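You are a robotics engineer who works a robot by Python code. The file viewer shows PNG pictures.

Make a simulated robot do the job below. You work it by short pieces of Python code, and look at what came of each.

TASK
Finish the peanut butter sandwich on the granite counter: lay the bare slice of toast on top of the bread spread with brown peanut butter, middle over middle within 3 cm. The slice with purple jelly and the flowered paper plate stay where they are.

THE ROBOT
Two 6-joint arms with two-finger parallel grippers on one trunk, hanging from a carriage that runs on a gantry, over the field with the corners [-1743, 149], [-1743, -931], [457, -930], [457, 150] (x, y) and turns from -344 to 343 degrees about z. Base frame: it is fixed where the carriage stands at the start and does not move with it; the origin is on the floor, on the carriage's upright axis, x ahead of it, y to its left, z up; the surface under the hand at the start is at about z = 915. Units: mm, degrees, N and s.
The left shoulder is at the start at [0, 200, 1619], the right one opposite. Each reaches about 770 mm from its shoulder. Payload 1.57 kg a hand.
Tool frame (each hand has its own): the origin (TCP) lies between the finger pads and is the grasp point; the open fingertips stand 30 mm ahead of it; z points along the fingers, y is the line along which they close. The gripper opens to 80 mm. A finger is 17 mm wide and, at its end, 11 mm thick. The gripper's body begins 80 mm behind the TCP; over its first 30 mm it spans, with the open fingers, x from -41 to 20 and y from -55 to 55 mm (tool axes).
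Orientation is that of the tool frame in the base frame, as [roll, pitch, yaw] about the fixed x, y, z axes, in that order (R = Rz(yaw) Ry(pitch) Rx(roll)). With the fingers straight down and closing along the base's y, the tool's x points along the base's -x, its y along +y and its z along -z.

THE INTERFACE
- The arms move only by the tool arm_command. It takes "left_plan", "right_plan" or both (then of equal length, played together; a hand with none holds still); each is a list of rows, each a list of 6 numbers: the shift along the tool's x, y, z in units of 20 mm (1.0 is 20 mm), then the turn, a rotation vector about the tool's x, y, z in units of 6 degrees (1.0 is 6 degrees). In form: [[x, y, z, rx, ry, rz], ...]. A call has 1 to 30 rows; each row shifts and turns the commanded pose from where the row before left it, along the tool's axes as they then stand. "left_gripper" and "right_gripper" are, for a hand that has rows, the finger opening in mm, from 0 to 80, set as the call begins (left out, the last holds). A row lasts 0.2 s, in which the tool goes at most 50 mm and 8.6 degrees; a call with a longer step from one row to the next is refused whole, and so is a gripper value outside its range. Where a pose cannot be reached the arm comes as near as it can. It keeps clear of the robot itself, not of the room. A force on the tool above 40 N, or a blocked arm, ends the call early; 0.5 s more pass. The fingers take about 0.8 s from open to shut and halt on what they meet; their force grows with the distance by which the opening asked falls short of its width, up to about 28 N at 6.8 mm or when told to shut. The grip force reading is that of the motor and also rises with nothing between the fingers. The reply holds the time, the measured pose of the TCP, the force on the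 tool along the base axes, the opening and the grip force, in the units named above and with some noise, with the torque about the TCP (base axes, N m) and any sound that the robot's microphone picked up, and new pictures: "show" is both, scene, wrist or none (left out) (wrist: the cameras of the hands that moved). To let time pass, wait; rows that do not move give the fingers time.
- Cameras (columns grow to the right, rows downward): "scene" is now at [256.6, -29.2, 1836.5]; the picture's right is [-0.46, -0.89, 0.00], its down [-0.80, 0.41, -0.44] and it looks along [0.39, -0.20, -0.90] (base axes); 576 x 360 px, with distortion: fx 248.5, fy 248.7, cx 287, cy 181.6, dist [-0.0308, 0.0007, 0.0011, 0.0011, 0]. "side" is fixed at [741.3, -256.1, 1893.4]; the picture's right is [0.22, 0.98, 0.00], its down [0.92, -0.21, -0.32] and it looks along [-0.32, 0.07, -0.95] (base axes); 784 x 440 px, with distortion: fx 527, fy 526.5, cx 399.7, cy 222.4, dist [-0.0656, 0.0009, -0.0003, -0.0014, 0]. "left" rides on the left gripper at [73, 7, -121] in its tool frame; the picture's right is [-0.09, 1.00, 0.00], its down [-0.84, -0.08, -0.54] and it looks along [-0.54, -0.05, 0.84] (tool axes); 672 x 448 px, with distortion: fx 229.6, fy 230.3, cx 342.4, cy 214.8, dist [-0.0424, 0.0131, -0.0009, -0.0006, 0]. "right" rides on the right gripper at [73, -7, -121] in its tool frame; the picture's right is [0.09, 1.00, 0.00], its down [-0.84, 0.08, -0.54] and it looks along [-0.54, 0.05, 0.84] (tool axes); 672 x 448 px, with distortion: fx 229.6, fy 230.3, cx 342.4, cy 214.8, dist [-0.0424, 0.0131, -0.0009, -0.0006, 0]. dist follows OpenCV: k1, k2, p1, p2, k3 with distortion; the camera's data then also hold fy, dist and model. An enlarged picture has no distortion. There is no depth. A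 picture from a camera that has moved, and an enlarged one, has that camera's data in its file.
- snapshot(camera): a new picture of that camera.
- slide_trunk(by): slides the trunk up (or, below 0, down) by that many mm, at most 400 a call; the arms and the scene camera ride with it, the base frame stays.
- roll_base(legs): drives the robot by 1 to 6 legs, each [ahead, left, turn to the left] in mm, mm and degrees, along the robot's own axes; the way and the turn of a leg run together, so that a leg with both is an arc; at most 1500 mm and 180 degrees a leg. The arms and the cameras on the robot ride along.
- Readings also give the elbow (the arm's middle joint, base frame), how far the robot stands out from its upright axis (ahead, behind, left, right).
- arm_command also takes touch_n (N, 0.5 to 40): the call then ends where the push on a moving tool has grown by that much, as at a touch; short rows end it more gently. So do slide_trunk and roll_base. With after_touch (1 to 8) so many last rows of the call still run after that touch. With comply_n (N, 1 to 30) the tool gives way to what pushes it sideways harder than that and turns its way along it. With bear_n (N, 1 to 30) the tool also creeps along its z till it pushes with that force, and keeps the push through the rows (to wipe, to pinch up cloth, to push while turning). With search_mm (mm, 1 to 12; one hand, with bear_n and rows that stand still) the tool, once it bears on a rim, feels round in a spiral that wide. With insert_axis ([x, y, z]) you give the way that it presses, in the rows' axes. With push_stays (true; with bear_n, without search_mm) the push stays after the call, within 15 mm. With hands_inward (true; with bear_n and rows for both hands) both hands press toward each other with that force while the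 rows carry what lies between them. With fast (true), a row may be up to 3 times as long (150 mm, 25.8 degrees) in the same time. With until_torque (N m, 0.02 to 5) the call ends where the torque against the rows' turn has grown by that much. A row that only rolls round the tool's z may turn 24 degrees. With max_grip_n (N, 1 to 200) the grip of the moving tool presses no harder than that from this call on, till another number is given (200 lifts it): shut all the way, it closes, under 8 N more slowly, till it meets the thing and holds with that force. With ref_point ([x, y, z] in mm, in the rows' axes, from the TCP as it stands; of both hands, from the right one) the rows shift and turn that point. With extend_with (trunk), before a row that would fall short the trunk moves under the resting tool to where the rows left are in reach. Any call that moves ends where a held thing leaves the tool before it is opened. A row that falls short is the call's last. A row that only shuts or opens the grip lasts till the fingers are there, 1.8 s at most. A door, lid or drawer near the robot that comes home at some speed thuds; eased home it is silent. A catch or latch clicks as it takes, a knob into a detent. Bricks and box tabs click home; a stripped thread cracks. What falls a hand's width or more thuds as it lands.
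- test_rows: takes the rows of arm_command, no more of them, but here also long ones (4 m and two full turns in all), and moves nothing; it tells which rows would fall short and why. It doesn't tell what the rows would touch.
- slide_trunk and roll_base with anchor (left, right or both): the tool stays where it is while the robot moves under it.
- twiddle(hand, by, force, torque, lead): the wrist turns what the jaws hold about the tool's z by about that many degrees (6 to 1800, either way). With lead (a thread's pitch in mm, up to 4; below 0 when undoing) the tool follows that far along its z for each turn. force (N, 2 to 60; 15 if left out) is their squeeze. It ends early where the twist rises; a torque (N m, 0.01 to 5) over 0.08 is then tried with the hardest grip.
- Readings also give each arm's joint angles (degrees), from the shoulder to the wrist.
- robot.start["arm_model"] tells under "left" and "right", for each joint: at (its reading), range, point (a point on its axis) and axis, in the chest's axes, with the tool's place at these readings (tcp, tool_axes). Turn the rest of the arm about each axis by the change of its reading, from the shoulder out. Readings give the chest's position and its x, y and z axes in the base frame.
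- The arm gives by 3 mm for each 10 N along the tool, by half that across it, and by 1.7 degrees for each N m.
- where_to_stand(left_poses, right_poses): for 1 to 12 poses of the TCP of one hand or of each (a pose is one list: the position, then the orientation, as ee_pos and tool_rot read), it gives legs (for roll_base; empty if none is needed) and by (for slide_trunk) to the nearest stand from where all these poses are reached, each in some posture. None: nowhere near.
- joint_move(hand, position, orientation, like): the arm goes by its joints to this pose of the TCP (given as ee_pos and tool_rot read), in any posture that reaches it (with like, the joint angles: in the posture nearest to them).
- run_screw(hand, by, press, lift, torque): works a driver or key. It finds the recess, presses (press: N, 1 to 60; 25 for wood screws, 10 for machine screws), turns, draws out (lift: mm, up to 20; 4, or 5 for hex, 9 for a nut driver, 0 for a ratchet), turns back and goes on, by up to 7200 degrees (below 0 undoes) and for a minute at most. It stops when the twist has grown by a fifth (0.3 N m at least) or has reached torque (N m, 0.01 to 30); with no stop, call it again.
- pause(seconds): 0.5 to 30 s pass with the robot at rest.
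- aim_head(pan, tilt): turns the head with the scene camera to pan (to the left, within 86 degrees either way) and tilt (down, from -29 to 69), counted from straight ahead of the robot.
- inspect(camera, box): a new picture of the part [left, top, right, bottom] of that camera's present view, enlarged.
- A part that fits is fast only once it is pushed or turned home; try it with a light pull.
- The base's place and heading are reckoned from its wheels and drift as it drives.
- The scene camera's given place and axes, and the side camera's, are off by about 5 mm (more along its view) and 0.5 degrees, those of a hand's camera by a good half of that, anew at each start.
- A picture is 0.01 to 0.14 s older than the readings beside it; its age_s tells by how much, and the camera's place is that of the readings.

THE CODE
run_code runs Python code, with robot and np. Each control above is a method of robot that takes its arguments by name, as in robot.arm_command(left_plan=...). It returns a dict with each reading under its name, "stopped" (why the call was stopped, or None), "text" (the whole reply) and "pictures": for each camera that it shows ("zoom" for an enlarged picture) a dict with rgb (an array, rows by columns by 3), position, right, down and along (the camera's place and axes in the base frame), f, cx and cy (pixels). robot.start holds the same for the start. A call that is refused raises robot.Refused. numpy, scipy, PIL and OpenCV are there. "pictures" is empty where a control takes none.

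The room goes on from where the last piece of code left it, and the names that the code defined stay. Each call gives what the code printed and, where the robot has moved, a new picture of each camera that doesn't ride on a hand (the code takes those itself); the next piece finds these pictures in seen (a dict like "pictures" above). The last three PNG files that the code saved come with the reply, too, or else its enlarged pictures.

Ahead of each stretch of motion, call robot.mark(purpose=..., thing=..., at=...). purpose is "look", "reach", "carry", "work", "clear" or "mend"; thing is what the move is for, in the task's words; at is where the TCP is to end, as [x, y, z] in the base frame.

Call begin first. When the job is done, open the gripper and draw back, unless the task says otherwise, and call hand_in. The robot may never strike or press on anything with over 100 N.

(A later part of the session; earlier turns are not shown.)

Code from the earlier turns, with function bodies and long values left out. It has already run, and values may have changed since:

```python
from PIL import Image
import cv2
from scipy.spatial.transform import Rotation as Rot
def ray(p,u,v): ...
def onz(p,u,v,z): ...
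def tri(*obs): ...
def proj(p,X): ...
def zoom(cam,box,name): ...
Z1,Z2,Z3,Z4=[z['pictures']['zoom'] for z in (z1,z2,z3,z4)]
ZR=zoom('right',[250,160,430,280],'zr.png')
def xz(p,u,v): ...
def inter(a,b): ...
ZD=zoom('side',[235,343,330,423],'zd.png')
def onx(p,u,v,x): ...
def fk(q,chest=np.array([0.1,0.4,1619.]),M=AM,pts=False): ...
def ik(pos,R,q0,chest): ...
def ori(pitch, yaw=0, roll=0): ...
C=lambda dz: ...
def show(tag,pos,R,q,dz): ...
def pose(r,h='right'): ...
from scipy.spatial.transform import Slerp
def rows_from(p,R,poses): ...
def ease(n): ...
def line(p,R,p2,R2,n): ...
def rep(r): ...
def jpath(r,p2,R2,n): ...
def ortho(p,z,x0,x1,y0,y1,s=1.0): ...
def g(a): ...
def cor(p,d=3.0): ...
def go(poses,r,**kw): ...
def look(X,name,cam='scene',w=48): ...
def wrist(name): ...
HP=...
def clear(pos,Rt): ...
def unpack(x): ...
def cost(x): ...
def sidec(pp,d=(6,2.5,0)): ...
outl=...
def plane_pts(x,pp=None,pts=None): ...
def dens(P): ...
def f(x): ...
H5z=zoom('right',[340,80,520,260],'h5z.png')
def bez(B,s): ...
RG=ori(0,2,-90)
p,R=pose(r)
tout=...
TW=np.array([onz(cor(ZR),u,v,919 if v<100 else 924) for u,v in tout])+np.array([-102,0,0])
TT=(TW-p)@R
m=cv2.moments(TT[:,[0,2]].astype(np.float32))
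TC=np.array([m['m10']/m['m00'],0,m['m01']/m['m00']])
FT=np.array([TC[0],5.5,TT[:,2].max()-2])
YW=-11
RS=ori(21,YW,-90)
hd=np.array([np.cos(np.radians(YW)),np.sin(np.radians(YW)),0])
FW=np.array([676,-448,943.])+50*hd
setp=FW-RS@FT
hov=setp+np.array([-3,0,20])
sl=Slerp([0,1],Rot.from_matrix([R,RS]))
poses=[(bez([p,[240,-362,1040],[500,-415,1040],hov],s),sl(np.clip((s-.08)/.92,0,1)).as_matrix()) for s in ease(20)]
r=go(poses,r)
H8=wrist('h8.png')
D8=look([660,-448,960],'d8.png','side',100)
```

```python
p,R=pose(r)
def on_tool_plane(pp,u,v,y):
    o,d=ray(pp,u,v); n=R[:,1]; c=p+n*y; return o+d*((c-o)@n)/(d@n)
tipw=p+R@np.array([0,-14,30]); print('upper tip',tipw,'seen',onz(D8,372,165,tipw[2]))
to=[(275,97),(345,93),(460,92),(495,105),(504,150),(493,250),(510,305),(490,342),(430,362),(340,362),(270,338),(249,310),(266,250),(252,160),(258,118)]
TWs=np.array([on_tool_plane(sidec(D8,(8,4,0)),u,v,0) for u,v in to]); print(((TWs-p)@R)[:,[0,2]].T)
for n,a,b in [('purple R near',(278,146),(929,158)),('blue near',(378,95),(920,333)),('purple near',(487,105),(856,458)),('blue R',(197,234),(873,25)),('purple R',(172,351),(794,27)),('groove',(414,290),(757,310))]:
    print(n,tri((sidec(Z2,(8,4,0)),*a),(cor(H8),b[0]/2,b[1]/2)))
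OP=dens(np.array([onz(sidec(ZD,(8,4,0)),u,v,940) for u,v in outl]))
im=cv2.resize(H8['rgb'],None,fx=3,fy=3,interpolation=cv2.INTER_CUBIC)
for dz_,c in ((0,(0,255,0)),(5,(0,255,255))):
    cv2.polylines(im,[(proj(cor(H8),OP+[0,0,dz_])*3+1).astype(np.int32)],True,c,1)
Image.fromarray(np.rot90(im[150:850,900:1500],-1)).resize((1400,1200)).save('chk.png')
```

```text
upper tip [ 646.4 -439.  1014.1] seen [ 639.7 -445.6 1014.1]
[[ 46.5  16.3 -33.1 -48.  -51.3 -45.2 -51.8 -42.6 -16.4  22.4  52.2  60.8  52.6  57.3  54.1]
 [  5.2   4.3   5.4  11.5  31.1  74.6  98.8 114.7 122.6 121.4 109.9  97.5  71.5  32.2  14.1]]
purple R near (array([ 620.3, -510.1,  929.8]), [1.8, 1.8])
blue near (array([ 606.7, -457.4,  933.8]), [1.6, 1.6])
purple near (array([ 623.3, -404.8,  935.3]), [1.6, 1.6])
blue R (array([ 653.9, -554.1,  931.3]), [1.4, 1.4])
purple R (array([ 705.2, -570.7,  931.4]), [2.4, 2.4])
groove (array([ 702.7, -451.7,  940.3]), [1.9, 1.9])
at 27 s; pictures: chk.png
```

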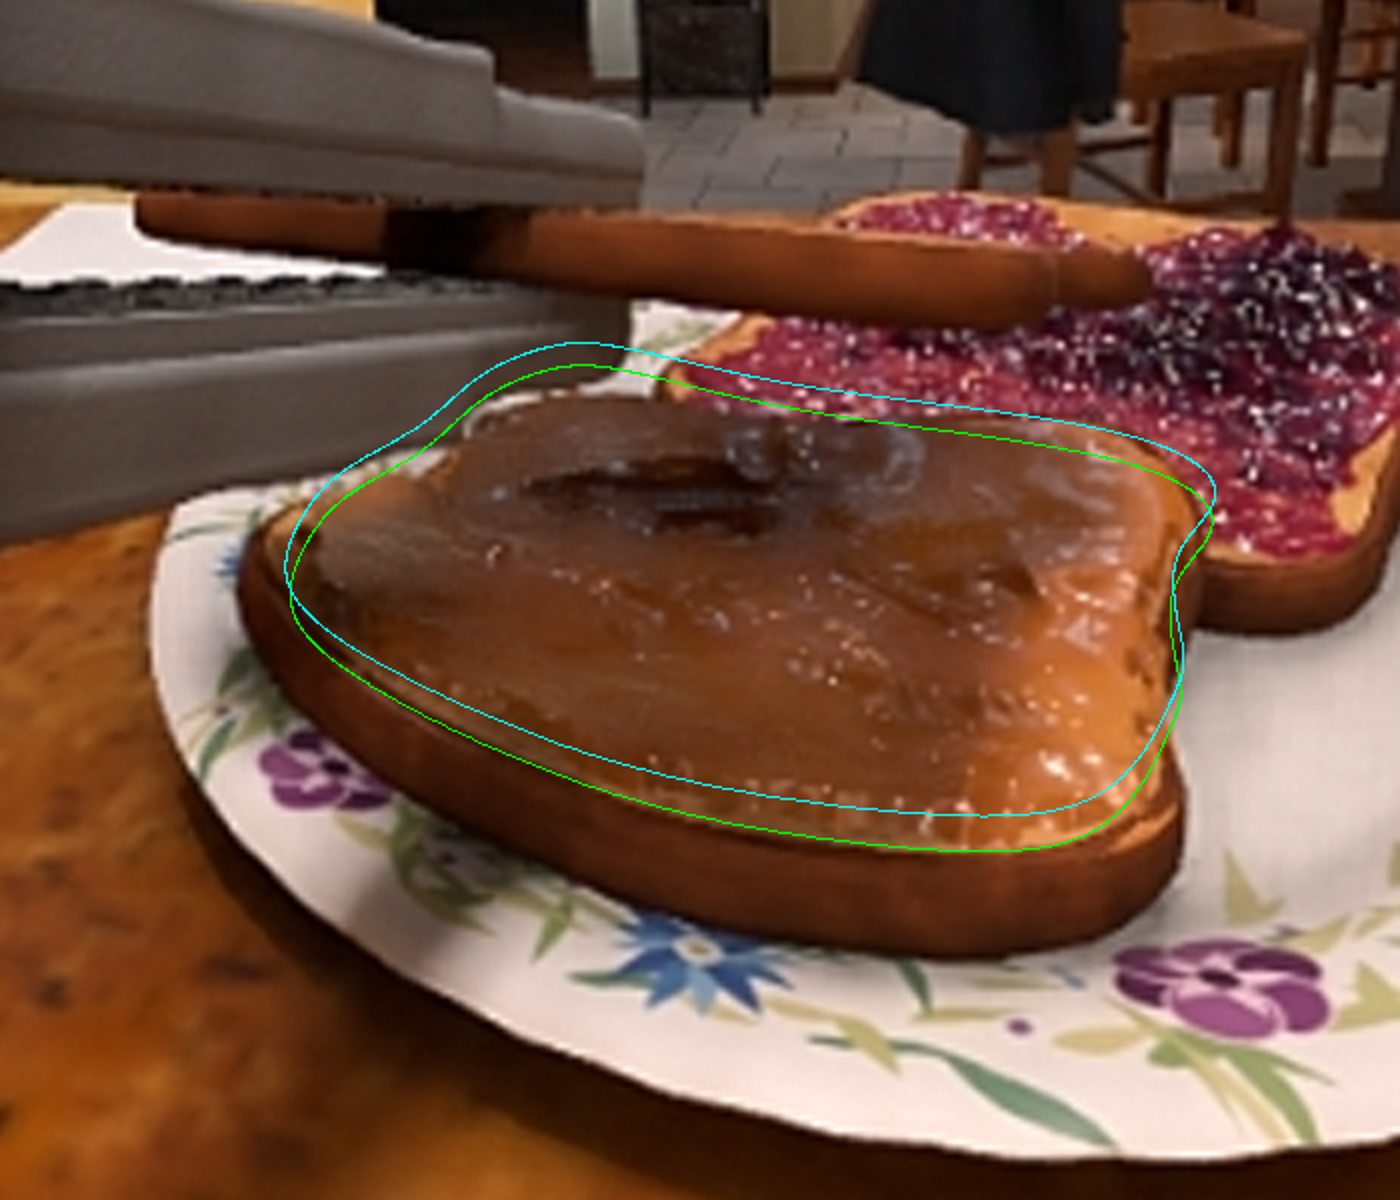

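```python
PBC=np.array([676.3,-444.5,942.])
YW=-10.5; RS=ori(27,YW,-90); hd=np.array([np.cos(np.radians(YW)),np.sin(np.radians(YW)),0])
FW=PBC+51*hd; setp=FW-RS@FT; print(p+R@FT,FW,setp)
r=go(line(p,R,setp,RS,6),r)
p,R=pose(r); print('far edge',p+R@FT)
H9=wrist('h9.png'); S9=look([670,-448,960],'s9.png',w=60); D9=look([660,-448,960],'d9.png','side',100)
```

```text
[ 719.  -456.   965.6] [ 726.4 -453.8  942. ] [ 627.1 -432.6  999.9]
stopped None
time 29.1
right_ee_pos [627.7, -434.1, 999.3]
right_tool_rot [-117.2, 0.1, -100.6]
right_wrist_force [0.4, 1.1, -0.6]
right_ft_torque [-0.01, 0.03, -0.02]
right_finger_gap 7.2
right_gripper_force 11.6
right_joint angles [24.7, 45.1, 0.0, 48.0, -156.4, 33.2, 63.4]
left_ee_pos [229.2, 200.0, 694.3]
chest position [0.4, 0.6, 1312.5]
far edge [ 726.8 -455.3  941. ]
at 29 s; pictures: scene, side, h9.png, s9.png, d9.png
```

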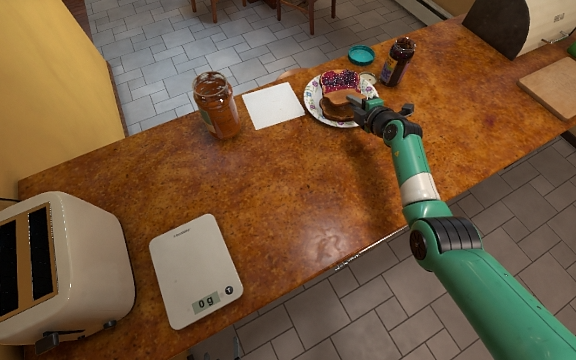

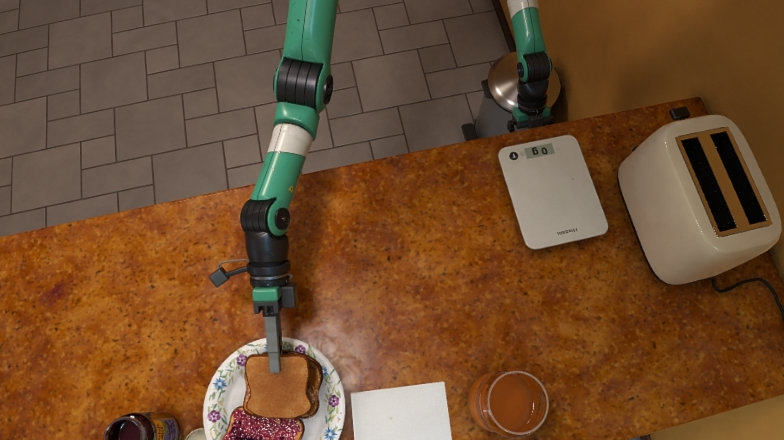

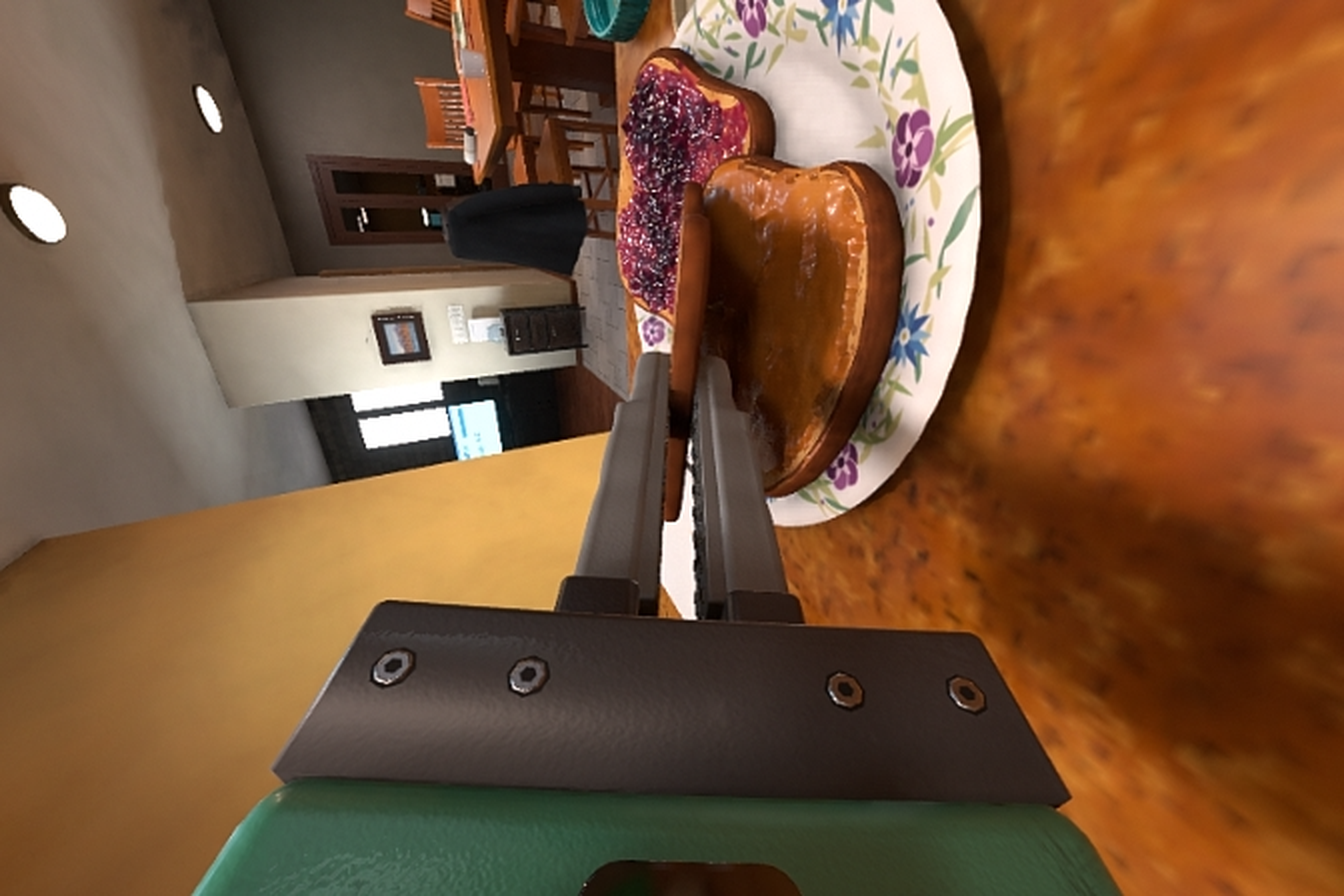

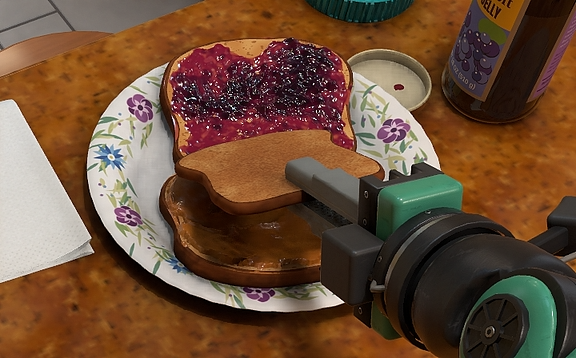

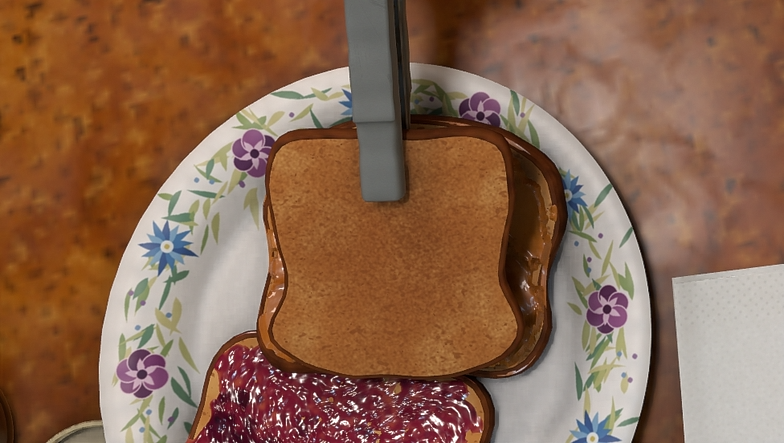

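```python
robot.mark(purpose='clear',thing='bare slice of toast',at=[505,-412,1040])
r=robot.arm_command(right_plan=[[0]*6],right_gripper=60); rep(r); print([l for l in r['text'].split('\n') if ':' not in l or 'sound' in l])
H10=wrist('h10.png'); S10=look([670,-448,960],'s10.png',w=60); D10=look([660,-448,960],'d10.png','side',100)
```

```text
stopped None
time 30.1
right_ee_pos [627.8, -434.0, 999.3]
right_tool_rot [-117.2, 0.1, -100.6]
right_wrist_force [0.2, 0.2, 0.6]
right_ft_torque [-0.01, 0.0, -0.02]
right_finger_gap 60.0
right_gripper_force 0.3
right_joint angles [24.7, 45.1, 0.0, 47.9, -156.4, 33.1, 63.4]
left_ee_pos [229.3, 200.0, 694.3]
chest position [0.4, 0.6, 1312.5]
[]
at 30 s; pictures: scene, side, h10.png, s10.png, d10.png
```

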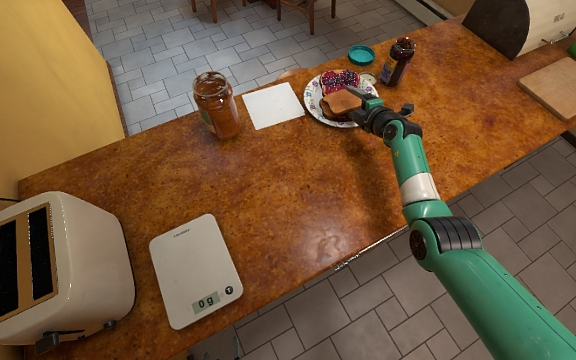

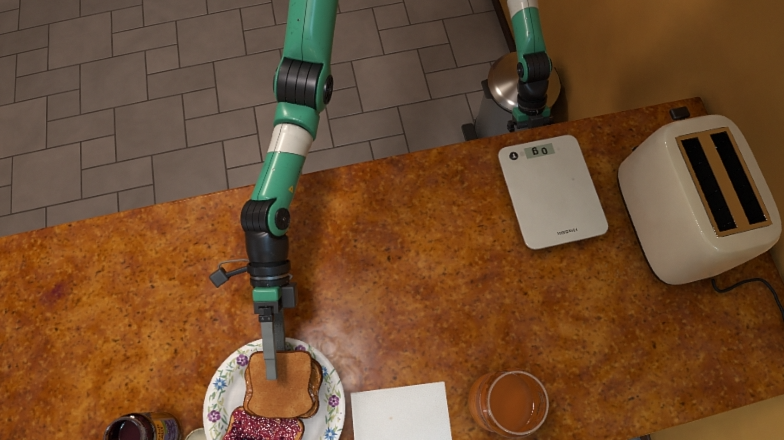

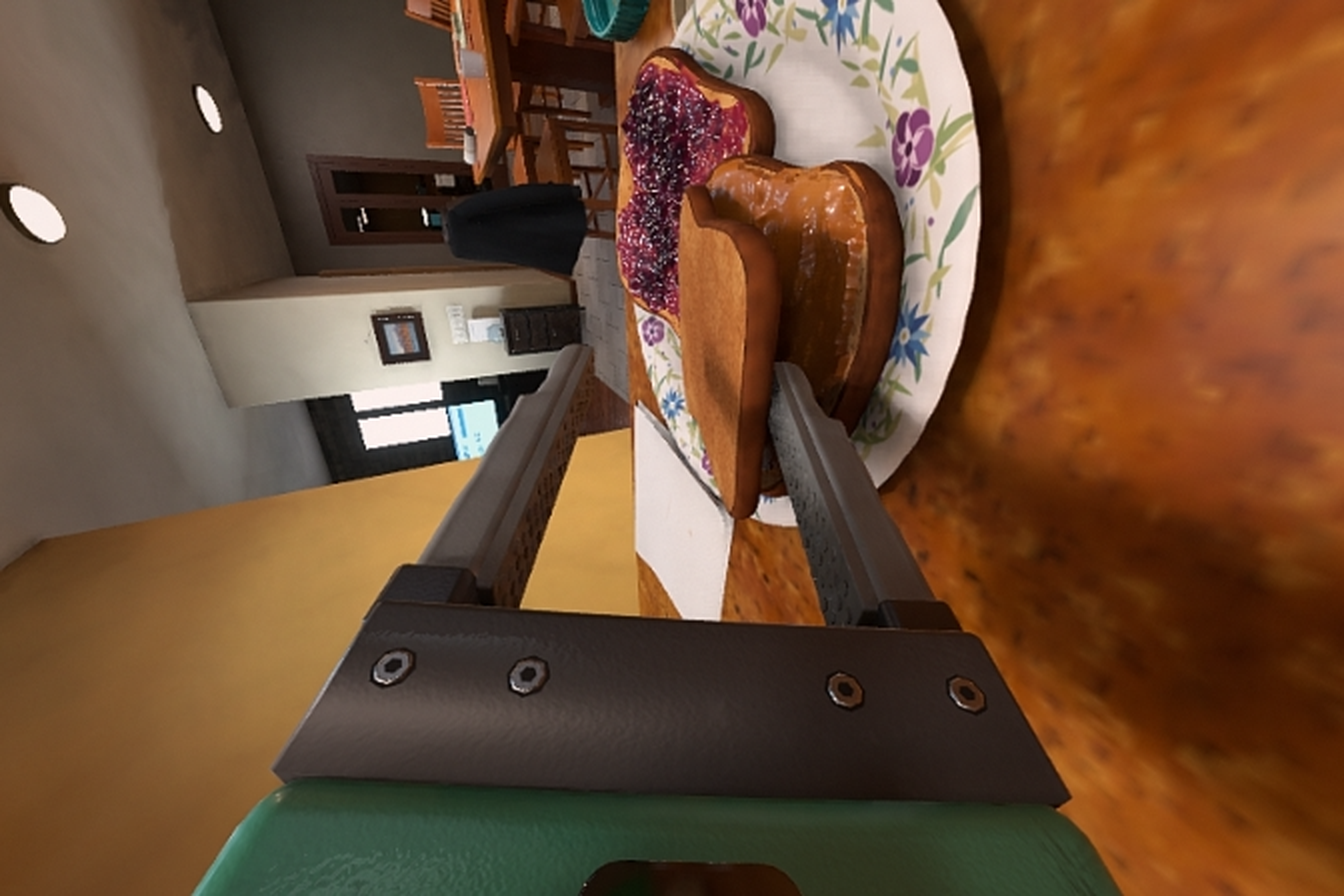

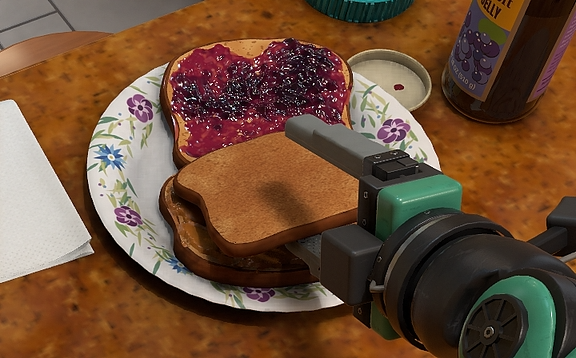

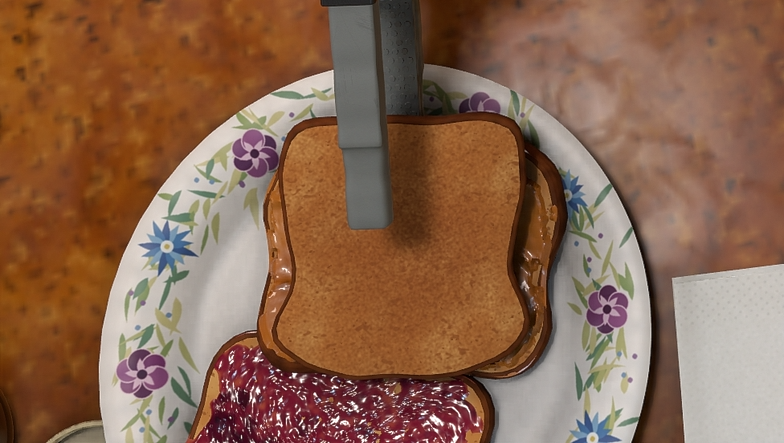

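```python
p,R=pose(r); CT=np.array([0,41,30.]); c0=p+R@CT; print(c0,(c0-PBC)@hd)
R2=ori(35,-9.5,-90); sl=Slerp([0,1],Rot.from_matrix([R,R2]))
poses=[]
for i,s in enumerate(ease(9)):
    RR=sl(ease(5)[min(i,4)]).as_matrix(); c=c0-hd*33*s+np.array([0,0,-4*s*s]); poses.append((c-RR@CT,RR))
r=go(poses,r); p,R=pose(r); print(p+R@CT); print([l for l in r['text'].split('\n') if '[' not in l])
H11=wrist('h11.png'); S11=look([670,-448,960],'s11.png',w=60); D11=look([660,-448,960],'d11.png','side',100)
```

```text
[ 635.6 -435.4  949.1] -41.65971908689608
stopped None
time 32.4
right_ee_pos [603.5, -428.6, 997.6]
right_tool_rot [-124.8, 0.2, -99.2]
right_wrist_force [0.8, 1.0, -0.5]
right_ft_torque [0.02, 0.01, 0.01]
right_finger_gap 60.0
right_gripper_force 0.0
right_joint angles [25.4, 42.2, 0.0, 59.2, -162.0, 48.6, 68.7]
left_ee_pos [229.3, 200.0, 694.3]
chest position [0.4, 0.6, 1312.5]
[ 604.7 -428.6  946.8]
['time: 32.4', 'left_finger_gap: 80.1', 'left_gripper_force: 0.1', 'right_finger_gap: 60.0', 'right_gripper_force: 0.0']
at 32 s; pictures: scene, side, h11.png, s11.png, d11.png
```

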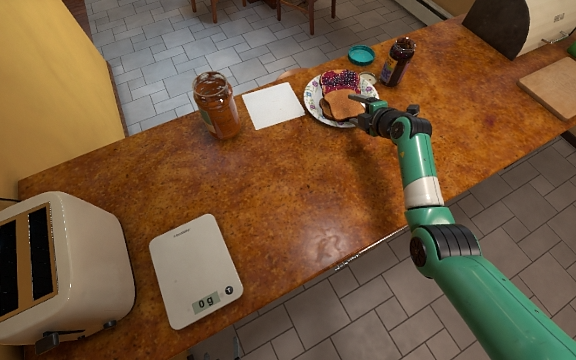

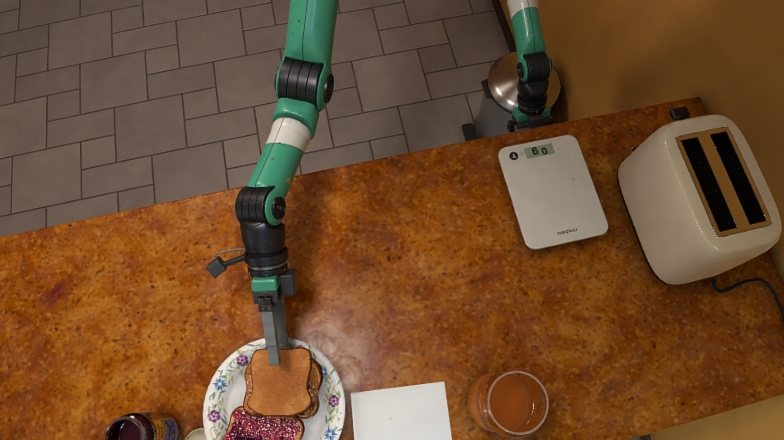

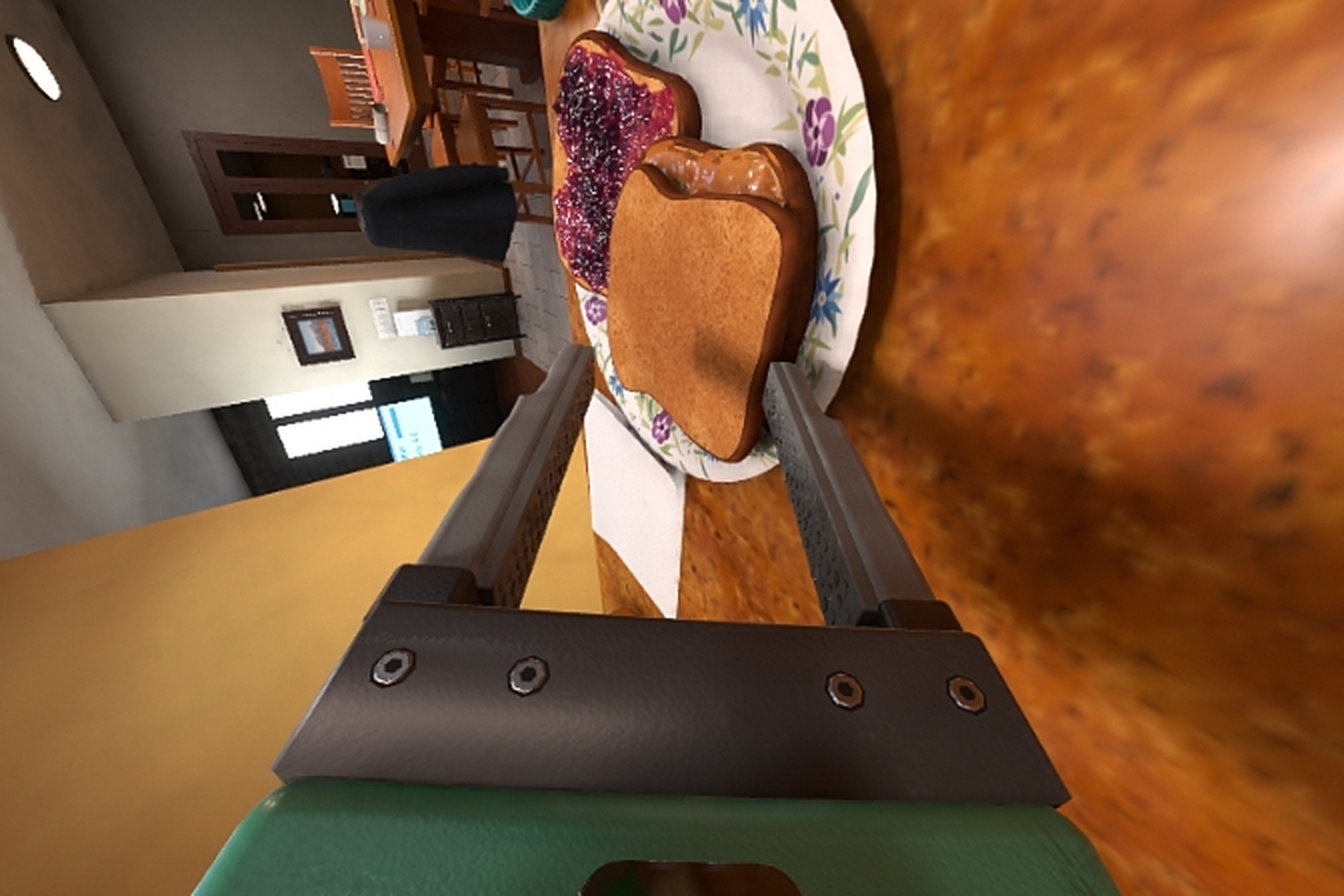

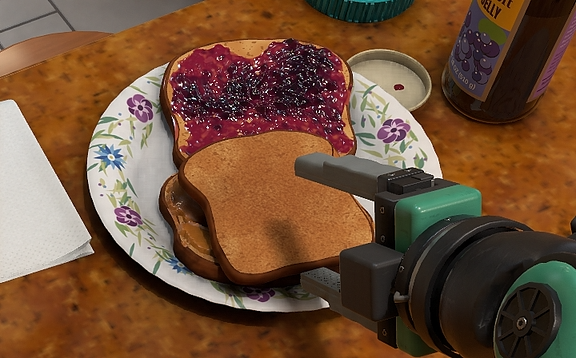

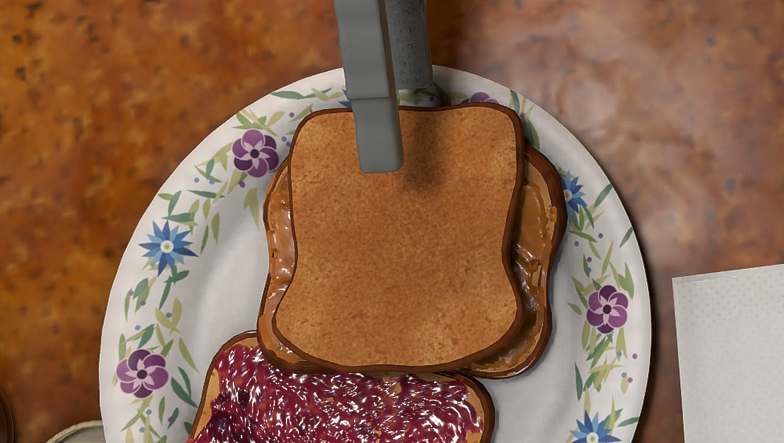

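```python
p,R=pose(r); R2=ori(28,-9,-90); sl=Slerp([0,1],Rot.from_matrix([R,R2]))
poses=[(bez([p,p-hd*45+[0,0,8],[485,-409,1045]],s),sl(s).as_matrix()) for s in ease(8)]
robot.mark(purpose='clear',thing='bare slice of toast',at=[485,-409,1045])
r=go(poses,r)
S12=look([690,-455,945],'s12.png',w=60); D12=zoom('side',[190,320,360,440],'d12.png')
Image.fromarray(np.vstack([Z2['rgb'],D12['rgb']])).save('cmp.png')
H12=look([680,-450,945],'h12.png','right',110); Image.fromarray(np.rot90(H12['rgb'],-1)).save('h12.png')
```

```text
stopped None
time 34.4
right_ee_pos [484.4, -409.7, 1043.6]
right_tool_rot [-118.1, -0.1, -99.3]
right_wrist_force [0.8, 0.6, -0.5]
right_ft_torque [-0.01, -0.01, 0.01]
right_finger_gap 60.0
right_gripper_force 0.0
right_joint angles [31.6, 19.0, 0.0, 107.3, -158.8, 67.7, 70.6]
left_ee_pos [229.1, 200.1, 694.3]
chest position [0.4, 0.6, 1312.5]
at 34 s; pictures: scene, side, d12.png, cmp.png, h12.png
```

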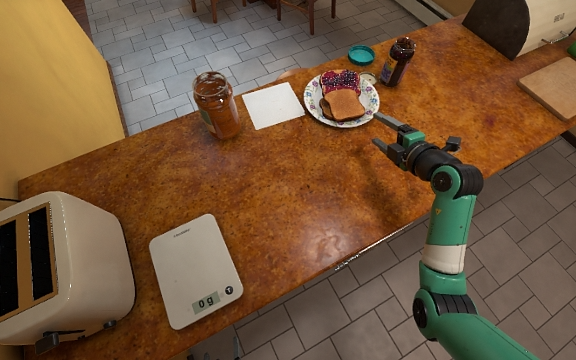

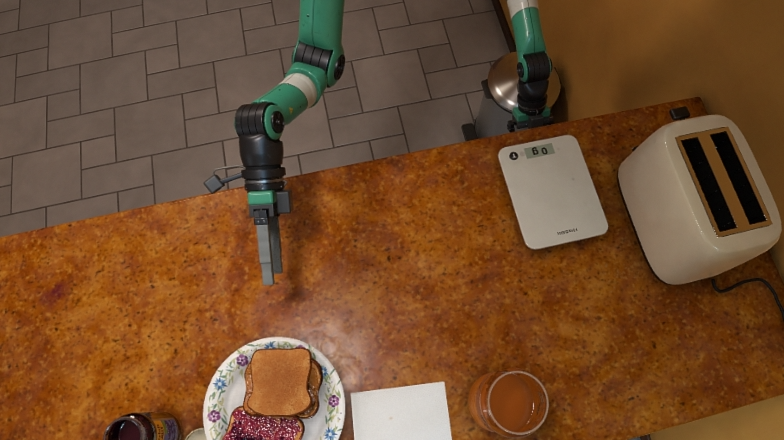

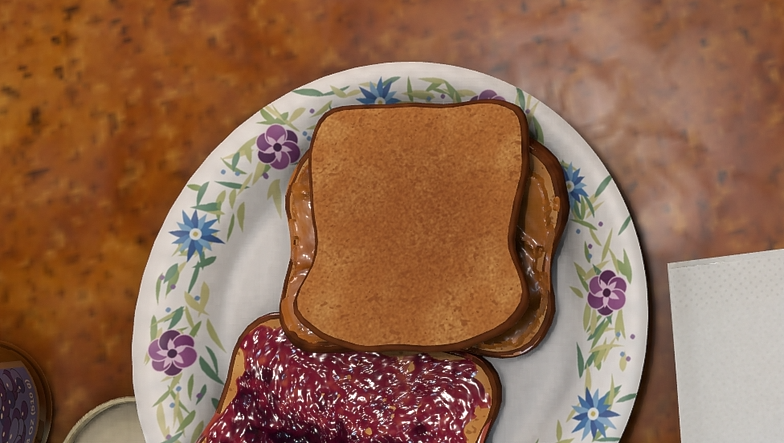

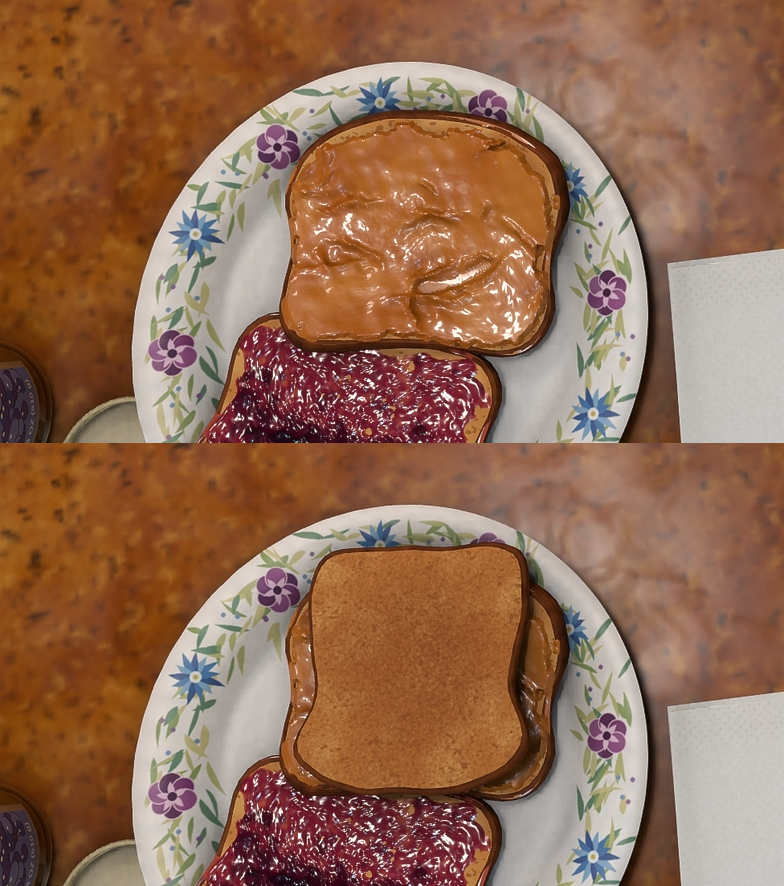

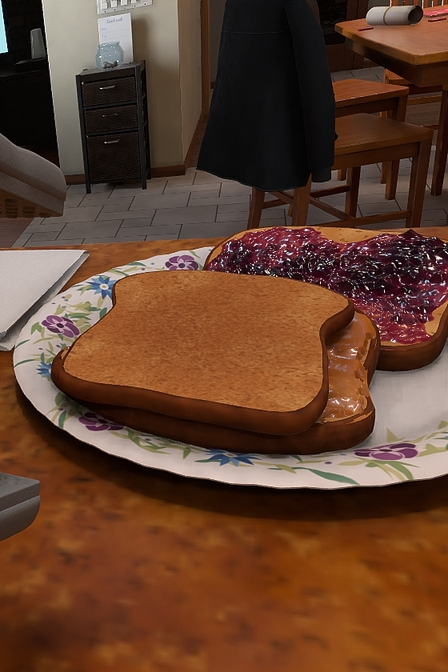

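```python
def cen(pp,pts,z):
    P=np.array([onz(pp,u,v,z) for u,v in pts])[:,:2].astype(np.float32); m=cv2.moments(P); return np.array([m['m10'],m['m01']])/m['m00']
a=cen(D12,[(314,130),(335,107),(400,103),(490,100),(518,110),(526,150),(513,235),(526,290),(505,328),(450,348),(380,349),(320,335),(295,305),(314,245),(310,180)],952)
b=cen(Z2,[(287,195),(305,150),(350,120),(420,111),(500,122),(550,150),(567,195),(553,260),(550,320),(515,355),(420,347),(310,349),(281,320),(291,255)],938)
print(a,b,np.linalg.norm(a-b))
```

```text
[ 664.5 -450. ] [ 670.1 -450. ] 5.558461137324768
at 34 s; pictures: none, as the robot has not moved
```

Request:
hand_in()

```text
Handed in.
```

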